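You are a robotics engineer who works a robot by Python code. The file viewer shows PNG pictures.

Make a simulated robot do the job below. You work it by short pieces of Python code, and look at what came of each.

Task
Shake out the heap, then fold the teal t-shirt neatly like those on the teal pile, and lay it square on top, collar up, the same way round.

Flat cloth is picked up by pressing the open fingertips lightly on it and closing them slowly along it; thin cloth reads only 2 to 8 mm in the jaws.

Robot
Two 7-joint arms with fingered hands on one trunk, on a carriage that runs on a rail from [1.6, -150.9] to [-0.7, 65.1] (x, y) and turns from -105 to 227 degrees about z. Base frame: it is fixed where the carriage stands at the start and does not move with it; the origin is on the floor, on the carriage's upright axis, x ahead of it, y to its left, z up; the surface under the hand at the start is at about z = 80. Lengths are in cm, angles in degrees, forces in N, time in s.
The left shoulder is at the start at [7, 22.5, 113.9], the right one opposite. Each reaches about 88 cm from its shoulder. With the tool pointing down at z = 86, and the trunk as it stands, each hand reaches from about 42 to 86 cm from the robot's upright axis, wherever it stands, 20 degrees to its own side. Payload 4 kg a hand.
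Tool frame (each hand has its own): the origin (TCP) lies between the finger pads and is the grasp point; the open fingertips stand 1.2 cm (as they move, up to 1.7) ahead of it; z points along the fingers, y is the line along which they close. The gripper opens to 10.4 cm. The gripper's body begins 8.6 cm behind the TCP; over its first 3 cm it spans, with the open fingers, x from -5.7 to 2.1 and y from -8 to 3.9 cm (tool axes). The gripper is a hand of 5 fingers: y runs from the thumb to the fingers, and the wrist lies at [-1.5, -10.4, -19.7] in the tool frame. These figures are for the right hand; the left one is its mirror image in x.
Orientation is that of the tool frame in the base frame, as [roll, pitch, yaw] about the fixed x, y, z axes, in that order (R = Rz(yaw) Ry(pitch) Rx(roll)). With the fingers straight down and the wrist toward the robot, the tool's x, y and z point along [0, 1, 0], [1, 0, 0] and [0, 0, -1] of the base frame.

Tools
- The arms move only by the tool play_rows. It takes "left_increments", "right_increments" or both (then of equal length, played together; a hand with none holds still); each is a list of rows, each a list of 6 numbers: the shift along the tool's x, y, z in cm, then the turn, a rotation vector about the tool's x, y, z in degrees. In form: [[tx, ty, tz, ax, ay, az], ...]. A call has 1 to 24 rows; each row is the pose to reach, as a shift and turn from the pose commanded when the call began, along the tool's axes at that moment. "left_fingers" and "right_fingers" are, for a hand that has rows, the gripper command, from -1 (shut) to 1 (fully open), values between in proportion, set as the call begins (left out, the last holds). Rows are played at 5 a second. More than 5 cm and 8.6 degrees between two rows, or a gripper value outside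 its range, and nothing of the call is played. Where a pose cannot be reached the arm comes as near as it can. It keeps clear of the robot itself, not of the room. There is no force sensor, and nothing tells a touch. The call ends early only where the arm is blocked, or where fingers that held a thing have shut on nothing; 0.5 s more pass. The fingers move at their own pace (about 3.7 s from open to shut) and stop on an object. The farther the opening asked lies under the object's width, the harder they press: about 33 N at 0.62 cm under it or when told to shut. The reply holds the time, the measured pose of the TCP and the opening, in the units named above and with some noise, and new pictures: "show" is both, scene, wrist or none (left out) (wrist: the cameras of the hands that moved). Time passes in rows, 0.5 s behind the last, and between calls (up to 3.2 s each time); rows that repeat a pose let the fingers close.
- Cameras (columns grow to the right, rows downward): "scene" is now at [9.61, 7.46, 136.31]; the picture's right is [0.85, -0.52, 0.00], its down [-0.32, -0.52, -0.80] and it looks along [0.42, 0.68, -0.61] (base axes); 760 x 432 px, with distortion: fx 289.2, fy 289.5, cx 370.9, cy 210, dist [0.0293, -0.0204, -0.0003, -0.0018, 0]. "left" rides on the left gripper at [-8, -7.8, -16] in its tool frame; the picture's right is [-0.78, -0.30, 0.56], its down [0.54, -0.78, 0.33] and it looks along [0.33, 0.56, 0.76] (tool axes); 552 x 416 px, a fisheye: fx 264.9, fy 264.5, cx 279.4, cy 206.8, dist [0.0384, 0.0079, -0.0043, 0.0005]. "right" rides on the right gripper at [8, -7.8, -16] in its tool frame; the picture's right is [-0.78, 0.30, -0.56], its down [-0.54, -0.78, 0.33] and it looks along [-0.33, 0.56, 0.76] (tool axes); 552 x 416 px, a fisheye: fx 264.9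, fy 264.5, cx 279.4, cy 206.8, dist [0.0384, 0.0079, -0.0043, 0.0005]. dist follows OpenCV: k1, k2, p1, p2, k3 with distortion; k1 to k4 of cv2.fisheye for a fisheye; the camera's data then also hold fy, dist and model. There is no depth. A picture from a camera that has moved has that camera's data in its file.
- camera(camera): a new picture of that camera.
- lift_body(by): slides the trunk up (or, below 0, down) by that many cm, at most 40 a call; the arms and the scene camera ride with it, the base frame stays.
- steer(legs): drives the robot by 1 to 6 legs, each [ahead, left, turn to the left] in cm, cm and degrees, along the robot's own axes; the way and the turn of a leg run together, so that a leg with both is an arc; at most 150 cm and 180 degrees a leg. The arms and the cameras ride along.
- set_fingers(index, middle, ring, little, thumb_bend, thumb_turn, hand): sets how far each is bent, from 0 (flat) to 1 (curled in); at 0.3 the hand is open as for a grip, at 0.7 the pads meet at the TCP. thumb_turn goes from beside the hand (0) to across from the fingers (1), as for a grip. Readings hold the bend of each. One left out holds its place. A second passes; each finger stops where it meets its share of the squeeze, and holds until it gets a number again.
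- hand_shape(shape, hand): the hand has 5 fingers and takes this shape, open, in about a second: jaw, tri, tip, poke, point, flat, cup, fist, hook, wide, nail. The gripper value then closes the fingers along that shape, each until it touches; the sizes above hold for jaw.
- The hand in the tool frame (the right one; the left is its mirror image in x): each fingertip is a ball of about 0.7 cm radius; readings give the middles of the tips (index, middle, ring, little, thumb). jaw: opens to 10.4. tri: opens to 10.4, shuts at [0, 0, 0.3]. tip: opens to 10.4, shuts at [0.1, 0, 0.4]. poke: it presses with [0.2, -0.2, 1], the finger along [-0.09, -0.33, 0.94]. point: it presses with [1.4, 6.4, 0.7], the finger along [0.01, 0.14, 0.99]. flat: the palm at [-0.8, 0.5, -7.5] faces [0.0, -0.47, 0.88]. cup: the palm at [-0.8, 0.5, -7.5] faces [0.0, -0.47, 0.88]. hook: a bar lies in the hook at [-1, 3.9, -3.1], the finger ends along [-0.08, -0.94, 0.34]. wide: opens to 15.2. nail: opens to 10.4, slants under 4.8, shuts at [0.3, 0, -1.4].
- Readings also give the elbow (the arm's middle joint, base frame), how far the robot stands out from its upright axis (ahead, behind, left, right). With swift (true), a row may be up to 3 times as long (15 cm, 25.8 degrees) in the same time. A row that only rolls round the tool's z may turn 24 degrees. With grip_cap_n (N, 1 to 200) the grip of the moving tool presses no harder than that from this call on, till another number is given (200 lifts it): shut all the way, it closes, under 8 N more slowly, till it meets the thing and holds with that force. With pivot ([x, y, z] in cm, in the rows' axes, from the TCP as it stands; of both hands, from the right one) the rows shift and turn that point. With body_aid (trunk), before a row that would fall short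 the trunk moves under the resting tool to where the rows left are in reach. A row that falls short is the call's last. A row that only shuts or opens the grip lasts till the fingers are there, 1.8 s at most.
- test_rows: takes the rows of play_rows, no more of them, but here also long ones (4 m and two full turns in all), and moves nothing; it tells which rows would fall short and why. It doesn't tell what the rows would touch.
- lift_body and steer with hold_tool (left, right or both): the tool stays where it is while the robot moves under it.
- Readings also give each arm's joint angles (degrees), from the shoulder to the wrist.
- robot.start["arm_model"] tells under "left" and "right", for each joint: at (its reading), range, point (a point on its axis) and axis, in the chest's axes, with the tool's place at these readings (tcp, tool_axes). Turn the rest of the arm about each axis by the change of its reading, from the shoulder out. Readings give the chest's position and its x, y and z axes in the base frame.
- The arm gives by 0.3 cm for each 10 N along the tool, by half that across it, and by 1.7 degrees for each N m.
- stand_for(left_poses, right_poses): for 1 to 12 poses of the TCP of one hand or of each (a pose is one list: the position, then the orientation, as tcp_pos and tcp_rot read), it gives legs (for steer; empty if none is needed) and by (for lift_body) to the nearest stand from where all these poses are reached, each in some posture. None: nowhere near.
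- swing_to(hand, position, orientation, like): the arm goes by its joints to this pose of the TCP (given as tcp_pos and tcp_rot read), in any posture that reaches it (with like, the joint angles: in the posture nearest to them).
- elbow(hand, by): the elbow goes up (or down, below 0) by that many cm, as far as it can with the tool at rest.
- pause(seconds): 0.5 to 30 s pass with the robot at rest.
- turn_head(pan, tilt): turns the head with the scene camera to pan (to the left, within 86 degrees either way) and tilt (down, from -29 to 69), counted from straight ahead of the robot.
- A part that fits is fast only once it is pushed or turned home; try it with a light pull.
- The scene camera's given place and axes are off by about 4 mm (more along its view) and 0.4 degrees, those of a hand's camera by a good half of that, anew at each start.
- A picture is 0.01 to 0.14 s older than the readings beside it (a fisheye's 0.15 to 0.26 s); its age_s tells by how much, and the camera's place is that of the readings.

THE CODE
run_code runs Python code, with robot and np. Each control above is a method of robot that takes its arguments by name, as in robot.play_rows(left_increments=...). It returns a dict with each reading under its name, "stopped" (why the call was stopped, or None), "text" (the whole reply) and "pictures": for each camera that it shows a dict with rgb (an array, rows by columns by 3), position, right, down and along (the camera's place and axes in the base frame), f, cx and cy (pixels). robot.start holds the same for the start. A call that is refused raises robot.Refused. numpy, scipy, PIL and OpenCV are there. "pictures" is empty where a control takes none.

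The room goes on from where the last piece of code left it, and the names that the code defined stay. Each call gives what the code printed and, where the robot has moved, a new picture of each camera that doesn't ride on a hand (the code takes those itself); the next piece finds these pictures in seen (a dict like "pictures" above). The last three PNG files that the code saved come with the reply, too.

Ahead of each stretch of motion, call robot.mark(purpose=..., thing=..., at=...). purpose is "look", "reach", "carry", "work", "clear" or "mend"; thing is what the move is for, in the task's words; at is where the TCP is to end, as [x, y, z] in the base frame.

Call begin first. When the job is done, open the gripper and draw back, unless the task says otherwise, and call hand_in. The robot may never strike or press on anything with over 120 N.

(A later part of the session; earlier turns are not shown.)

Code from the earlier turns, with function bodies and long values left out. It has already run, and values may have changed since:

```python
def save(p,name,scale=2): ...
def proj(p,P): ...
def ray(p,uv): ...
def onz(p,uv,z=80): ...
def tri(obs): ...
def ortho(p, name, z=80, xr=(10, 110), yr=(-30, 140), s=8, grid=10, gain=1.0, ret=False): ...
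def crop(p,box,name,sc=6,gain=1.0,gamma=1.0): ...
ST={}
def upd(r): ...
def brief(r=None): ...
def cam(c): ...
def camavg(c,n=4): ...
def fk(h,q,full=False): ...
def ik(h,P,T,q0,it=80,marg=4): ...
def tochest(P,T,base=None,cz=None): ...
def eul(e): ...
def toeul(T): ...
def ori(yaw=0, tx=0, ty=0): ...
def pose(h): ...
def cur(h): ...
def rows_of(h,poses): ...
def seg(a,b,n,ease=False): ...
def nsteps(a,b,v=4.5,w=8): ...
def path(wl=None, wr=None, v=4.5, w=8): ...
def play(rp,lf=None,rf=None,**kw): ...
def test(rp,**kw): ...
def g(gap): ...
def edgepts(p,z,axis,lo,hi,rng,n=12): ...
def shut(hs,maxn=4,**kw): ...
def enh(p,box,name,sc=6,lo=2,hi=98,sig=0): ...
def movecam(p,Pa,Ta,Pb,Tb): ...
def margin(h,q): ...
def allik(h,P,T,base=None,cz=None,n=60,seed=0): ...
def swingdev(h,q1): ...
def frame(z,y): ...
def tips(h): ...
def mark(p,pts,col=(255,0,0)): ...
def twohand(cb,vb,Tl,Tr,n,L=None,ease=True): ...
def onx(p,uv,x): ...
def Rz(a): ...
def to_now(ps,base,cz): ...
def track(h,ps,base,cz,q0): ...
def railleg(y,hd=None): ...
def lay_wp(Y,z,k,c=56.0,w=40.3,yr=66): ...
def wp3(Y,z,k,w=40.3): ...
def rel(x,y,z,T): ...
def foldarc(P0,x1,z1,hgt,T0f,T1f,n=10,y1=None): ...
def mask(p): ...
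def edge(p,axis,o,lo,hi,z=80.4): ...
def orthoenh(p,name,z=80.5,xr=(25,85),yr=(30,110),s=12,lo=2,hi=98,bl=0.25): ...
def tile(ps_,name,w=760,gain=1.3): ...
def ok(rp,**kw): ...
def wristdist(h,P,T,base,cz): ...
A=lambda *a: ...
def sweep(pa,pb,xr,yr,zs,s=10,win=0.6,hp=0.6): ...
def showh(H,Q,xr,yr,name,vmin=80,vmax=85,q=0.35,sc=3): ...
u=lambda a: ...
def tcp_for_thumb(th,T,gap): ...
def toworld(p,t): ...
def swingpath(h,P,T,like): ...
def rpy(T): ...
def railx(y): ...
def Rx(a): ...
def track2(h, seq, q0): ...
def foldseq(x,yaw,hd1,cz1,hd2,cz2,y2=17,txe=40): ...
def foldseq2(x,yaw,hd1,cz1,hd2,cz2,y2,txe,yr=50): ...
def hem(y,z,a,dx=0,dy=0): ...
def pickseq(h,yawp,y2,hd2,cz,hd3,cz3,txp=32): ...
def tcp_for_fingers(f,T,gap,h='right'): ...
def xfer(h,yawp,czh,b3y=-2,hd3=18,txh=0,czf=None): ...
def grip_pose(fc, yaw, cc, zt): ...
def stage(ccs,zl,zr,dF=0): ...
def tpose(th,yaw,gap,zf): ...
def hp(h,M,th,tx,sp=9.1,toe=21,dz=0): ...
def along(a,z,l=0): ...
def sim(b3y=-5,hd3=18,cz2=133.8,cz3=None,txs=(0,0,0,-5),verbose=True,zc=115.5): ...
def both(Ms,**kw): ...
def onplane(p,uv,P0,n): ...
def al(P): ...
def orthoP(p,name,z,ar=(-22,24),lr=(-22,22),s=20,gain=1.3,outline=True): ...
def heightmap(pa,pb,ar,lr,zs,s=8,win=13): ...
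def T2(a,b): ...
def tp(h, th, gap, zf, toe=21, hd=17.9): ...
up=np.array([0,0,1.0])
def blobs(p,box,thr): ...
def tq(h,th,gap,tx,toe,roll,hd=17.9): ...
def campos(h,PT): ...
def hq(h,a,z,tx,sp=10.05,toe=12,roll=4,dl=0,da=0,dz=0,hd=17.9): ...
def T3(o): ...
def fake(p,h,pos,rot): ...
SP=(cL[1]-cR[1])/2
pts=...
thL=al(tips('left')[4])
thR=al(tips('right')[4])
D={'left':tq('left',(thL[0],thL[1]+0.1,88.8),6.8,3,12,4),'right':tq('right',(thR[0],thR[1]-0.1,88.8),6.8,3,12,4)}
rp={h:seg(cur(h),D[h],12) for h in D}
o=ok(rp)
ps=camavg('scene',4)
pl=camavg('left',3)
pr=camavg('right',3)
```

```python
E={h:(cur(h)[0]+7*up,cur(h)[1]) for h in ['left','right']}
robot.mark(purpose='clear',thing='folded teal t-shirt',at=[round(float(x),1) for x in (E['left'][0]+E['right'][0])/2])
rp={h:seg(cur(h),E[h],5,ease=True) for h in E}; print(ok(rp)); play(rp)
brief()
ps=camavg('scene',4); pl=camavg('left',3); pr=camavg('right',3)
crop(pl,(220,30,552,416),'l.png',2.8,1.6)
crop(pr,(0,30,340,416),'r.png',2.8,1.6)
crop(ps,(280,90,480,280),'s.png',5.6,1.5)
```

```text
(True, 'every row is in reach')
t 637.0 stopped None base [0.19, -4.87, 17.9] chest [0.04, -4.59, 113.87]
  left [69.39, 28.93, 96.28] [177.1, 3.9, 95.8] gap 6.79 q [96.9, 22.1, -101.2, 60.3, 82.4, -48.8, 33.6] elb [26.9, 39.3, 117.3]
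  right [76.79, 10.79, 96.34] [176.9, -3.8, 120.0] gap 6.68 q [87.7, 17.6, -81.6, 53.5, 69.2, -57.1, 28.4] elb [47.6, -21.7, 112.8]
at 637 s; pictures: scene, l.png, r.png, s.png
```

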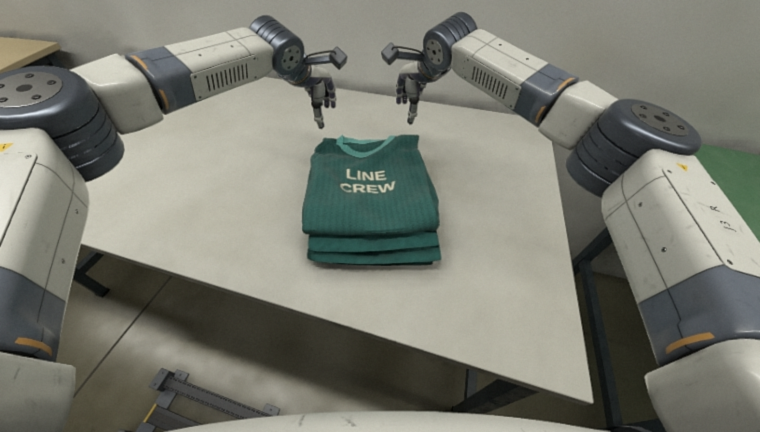

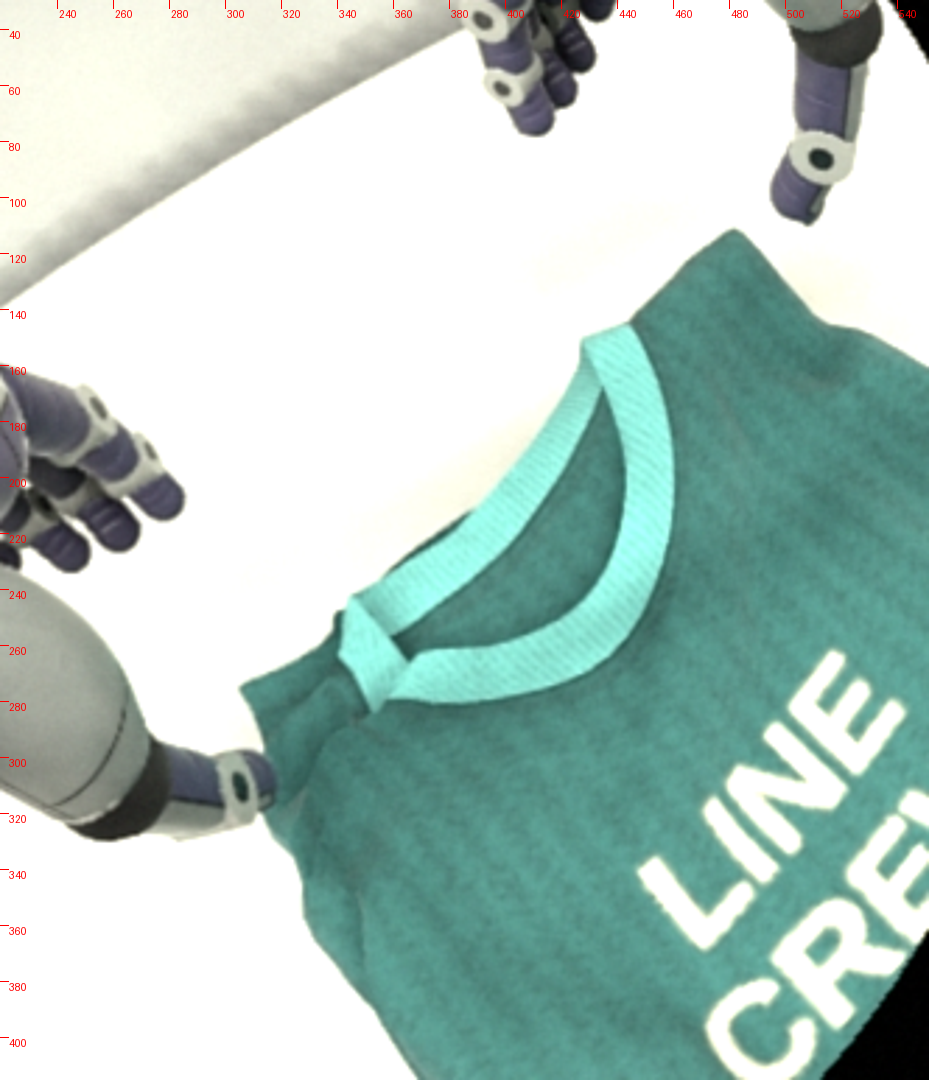

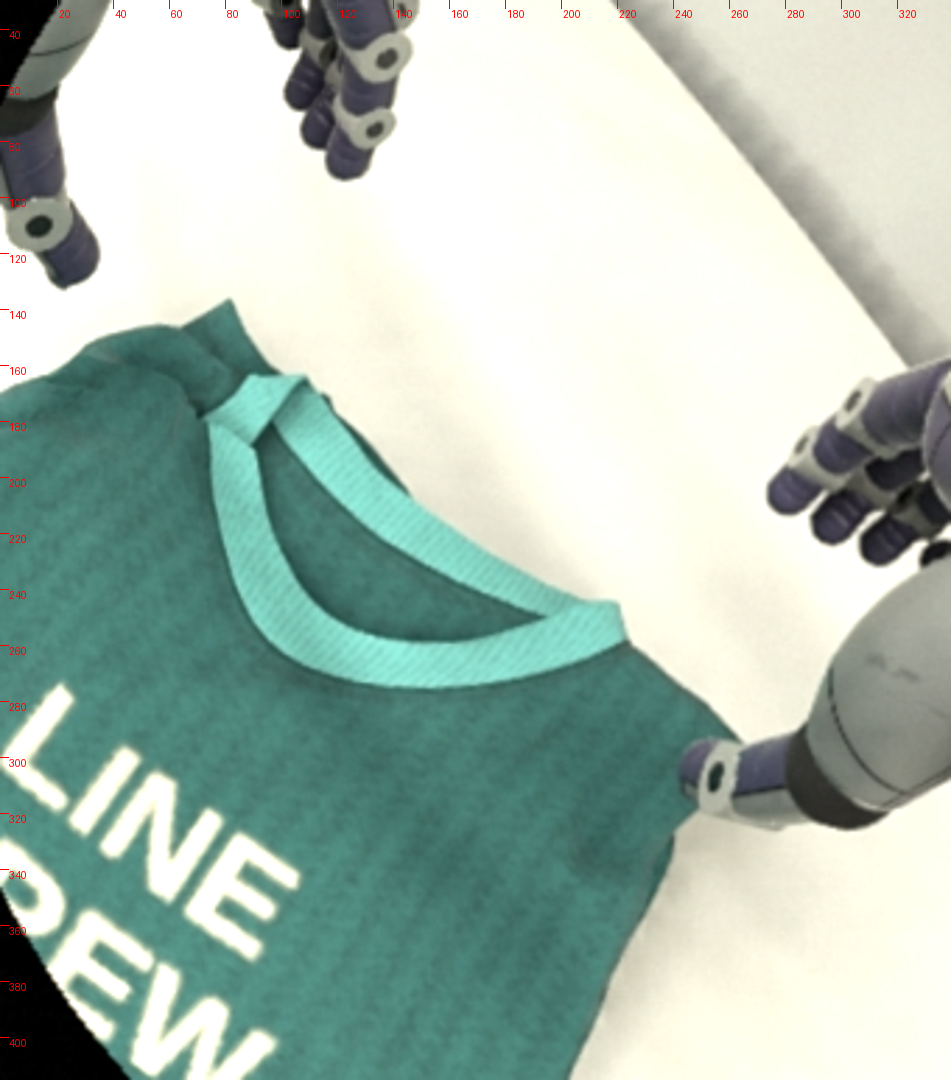

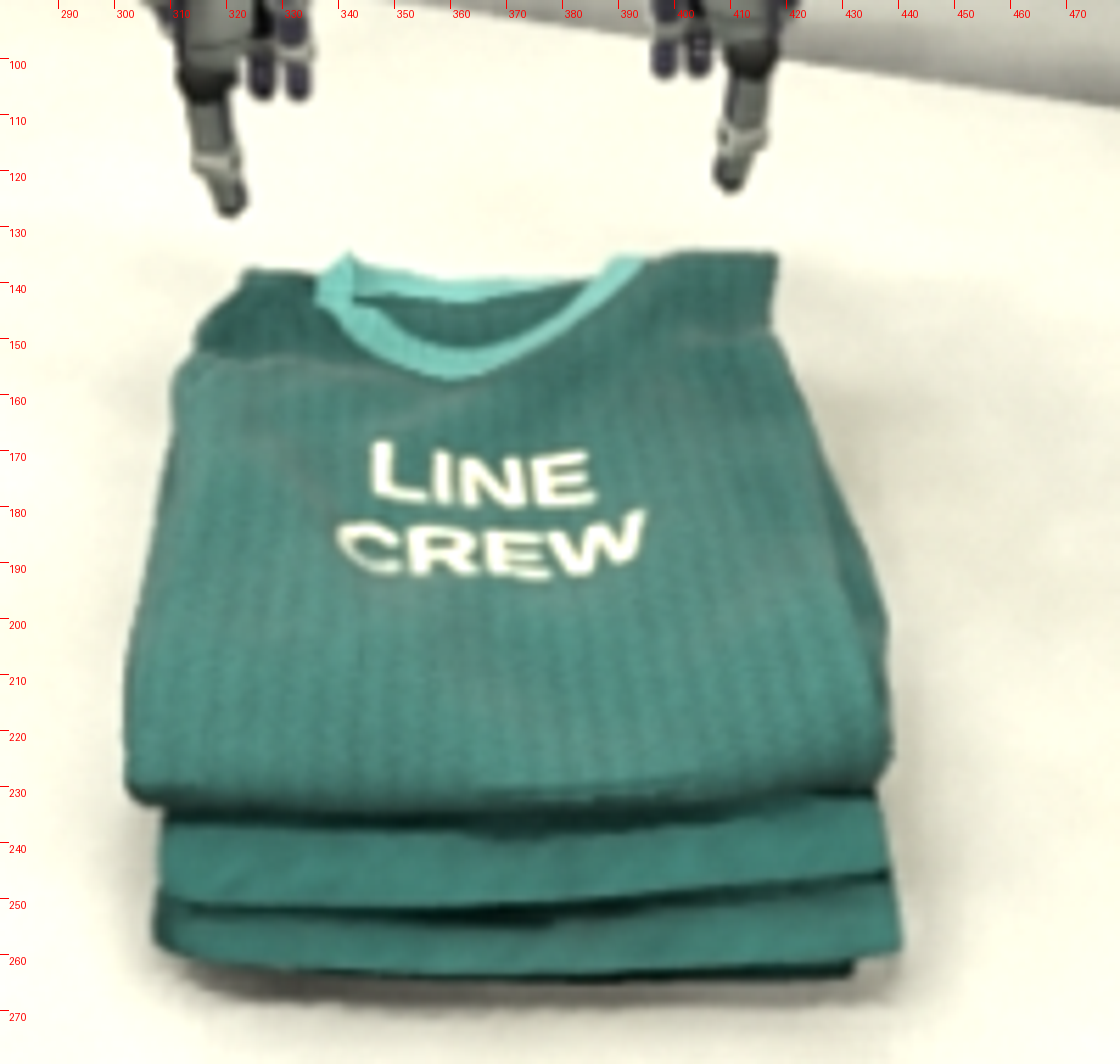

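```python
print('R tip',T2((pl,(428,151)),(pr,(218.5,245))),'R seam',T2((pl,(444,145)),(pr,(223.5,258.5))))
print('L tip',T2((pl,(346,242)),(pr,(108,164))),'L hem corner',T2((pl,(305,275.5)),(pr,(82,136.5))))
print('R shoulder corner',T3([(pl,(482,111.5)),(ps,(418.5,135))]))
print('L kink',T2((pl,(353,284)),(pr,(73,179))))
bl=blobs(pl,(430,255,552,416),150); br=blobs(pr,(0,265,115,416),150); print(bl); print(br)
print('pile L tip on 85.2',al(onz(pl,(339.5,248),85.2)),al(onz(pr,(116,170.5),85.2)))
for z in [86.5,87.5,88.5]:
    print(z,[al(onz(ps,uv,z)).tolist() for uv in [(303,231),(370,233),(436,229),(439,220),(438,200),(302,212),(310,158),(418,149)]])
print('top shirt edge',[al(onz(ps,uv,84.8)).tolist() for uv in [(310,250),(370,250.5),(438,245)]])
```

```text
R tip ([19.3, -5.36, 88.06], 0.14) R seam ([17.95, -6.42, 89.24], 0.17)
L tip ([16.84, 7.41, 90.23], 0.12) L hem corner ([17.8, 12.94, 88.11], 0.08)
R shoulder corner ([17.3, -12.47, 88.69], 0.44)
L kink ([13.97, 9.44, 88.22], 0.15)
[(np.float64(520.6), np.float64(286.1), 625), (np.float64(500.0), np.float64(311.1), 716), (np.float64(547.2), np.float64(318.0), 81), (np.float64(483.8), np.float64(330.7), 246), (np.float64(538.3), np.float64(344.7), 563), (np.float64(467.4), np.float64(353.0), 432), (np.float64(517.0), np.float64(371.9), 827), (np.float64(490.3), np.float64(399.9), 505)]
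[(np.float64(12.8), np.float64(296.8), 367), (np.float64(36.6), np.float64(312.1), 232), (np.float64(57.3), np.float64(328.2), 656), (np.float64(84.0), np.float64(348.2), 587), (np.float64(11.1), np.float64(347.9), 322), (np.float64(33.8), np.float64(370.9), 450), (np.float64(67.9), np.float64(399.9), 792), (np.float64(32.3), np.float64(393.8), 83)]
pile L tip on 85.2 [19.02  8.66 85.2 ] [19.16  8.65 85.2 ]
86.5 [[-12.6, 14.27, 86.5], [-13.14, 0.65, 86.5], [-12.17, -12.87, 86.5], [-9.84, -13.84, 86.5], [-4.21, -14.48, 86.5], [-7.6, 15.23, 86.5], [10.13, 15.85, 86.5], [13.71, -11.94, 86.5]]
87.5 [[-13.33, 13.99, 87.5], [-13.86, 0.65, 87.5], [-12.9, -12.59, 87.5], [-10.62, -13.54, 87.5], [-5.11, -14.17, 87.5], [-8.42, 14.92, 87.5], [8.94, 15.53, 87.5], [12.44, -11.68, 87.5]]
88.5 [[-14.05, 13.7, 88.5], [-14.57, 0.65, 88.5], [-13.63, -12.31, 88.5], [-11.4, -13.24, 88.5], [-6.0, -13.85, 88.5], [-9.25, 14.62, 88.5], [7.74, 15.21, 88.5], [11.17, -11.42, 88.5]]
top shirt edge [[-16.05, 12.67, 84.8], [-16.22, 0.66, 84.8], [-14.94, -13.16, 84.8]]
at 637 s; pictures: none, as the robot has not moved
```

```python
F={'left':(along(0,105,27),ori(17.9-8,0,0)),'right':(along(0,105,-27),ori(17.9+8,0,0))}
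Fm={'left':(along(13,101.5,16),ori(17.9-11,2,-3)),'right':(along(14,101.5,-14),ori(17.9+11,2,3))}
robot.mark(purpose='clear',thing='folded teal t-shirt',at=[round(float(x),1) for x in F['right'][0]])
rp=path([Fm['left'],F['left']],[Fm['right'],F['right']],v=2.6)
o=ok(rp); print(o); assert o[0]; play(rp,lf=1,rf=1)
brief()
ps=camavg('scene',4)
crop(ps,(270,100,480,290),'s.png',5.4,1.5)
orthoP(ps,'l.png',87.8,s=18)
print([al(onz(ps,uv,87.5)).tolist() for uv in [(303,231),(370,233),(436,229)]])
```

```text
(True, 'every row is in reach')
t 640.7 stopped None base [0.19, -4.87, 17.9] chest [0.02, -4.59, 113.86]
  left [48.89, 38.96, 105.04] [-180.0, 0.2, 100.0] gap 10.17 q [113.3, 57.5, -101.8, 102.0, 81.1, -65.6, 40.0] elb [8.9, 50.9, 121.4]
  right [65.52, -12.37, 105.01] [179.7, -0.2, 115.9] gap 9.66 q [95.8, 58.7, -79.0, 101.6, 74.8, -74.4, 36.2] elb [40.4, -44.7, 116.2]
[[-13.33, 13.99, 87.5], [-13.86, 0.65, 87.5], [-12.9, -12.59, 87.5]]
at 641 s; pictures: scene, s.png, l.png
```

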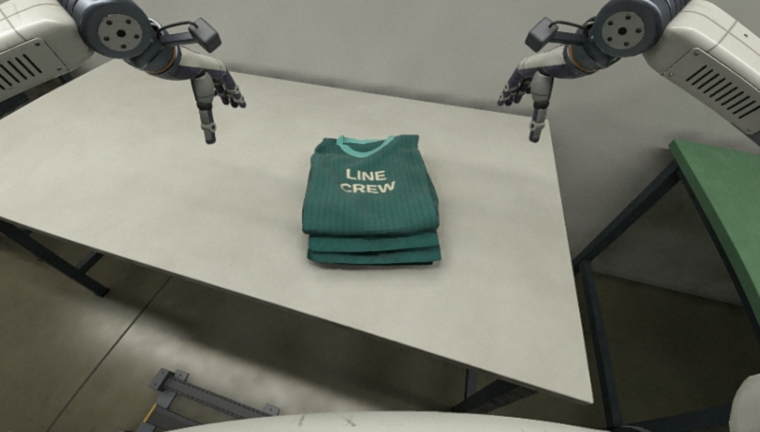

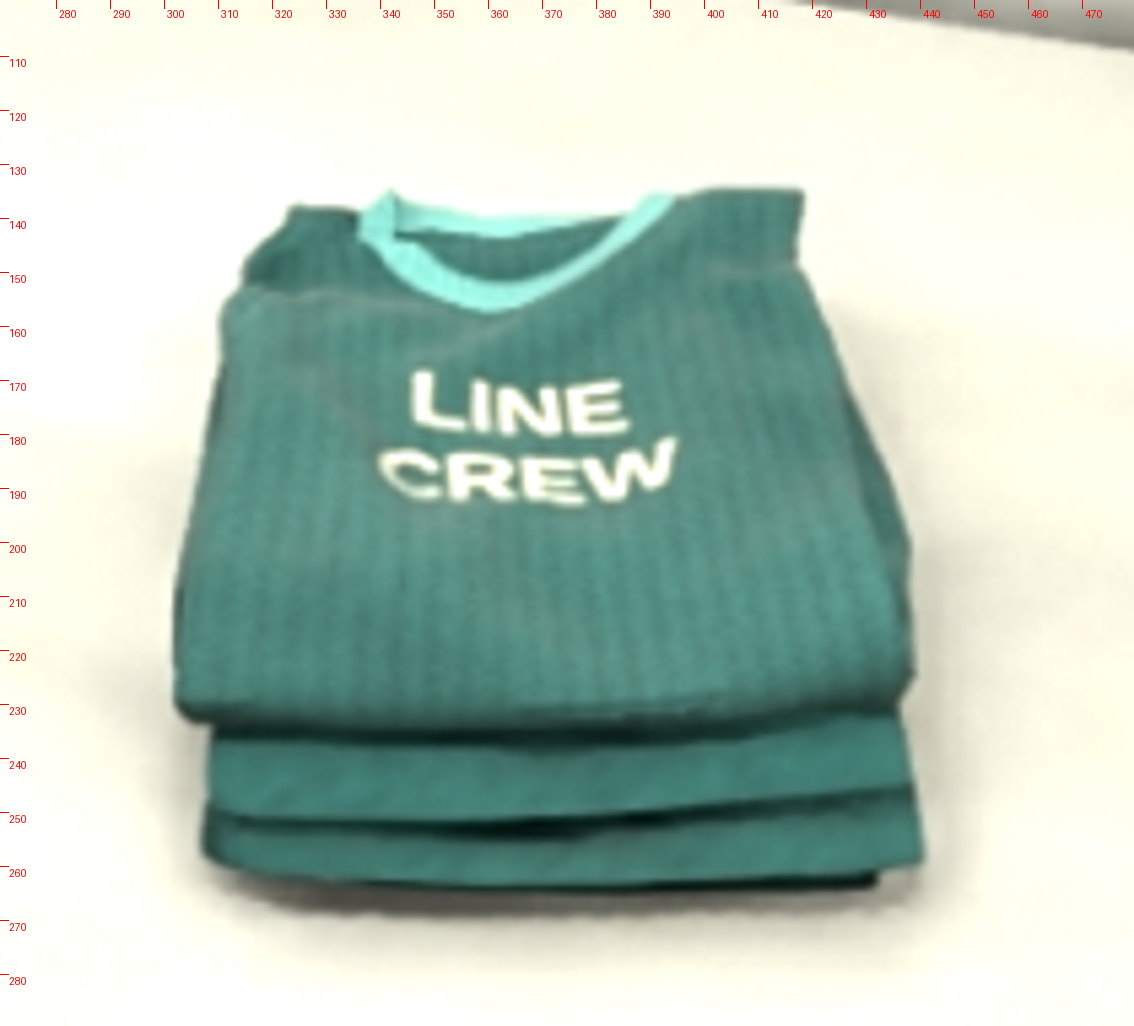

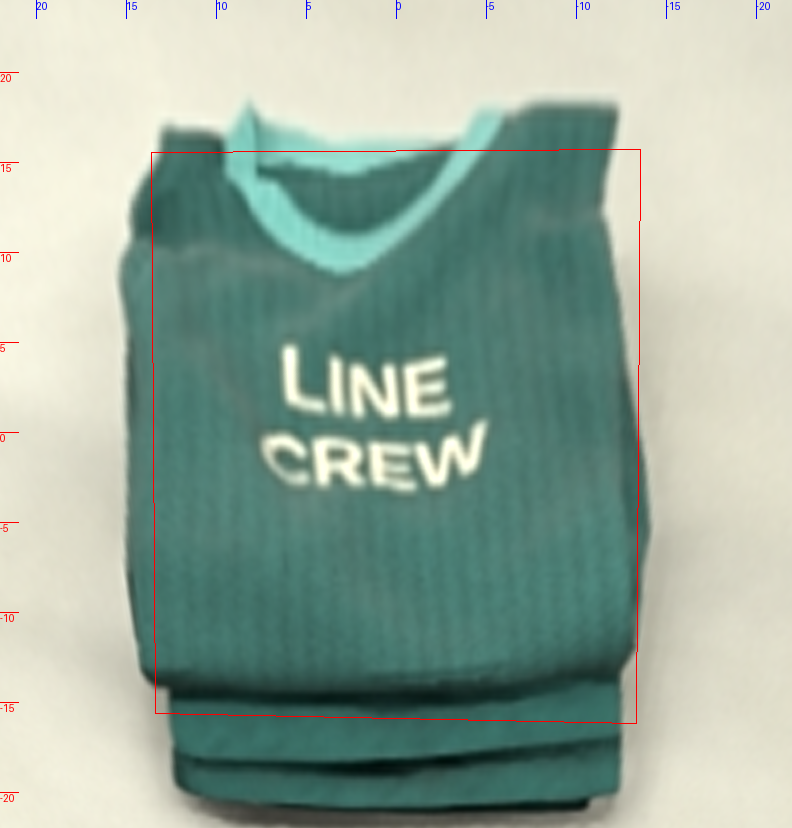

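Request:
hand_in()

```text
Handed in.
```

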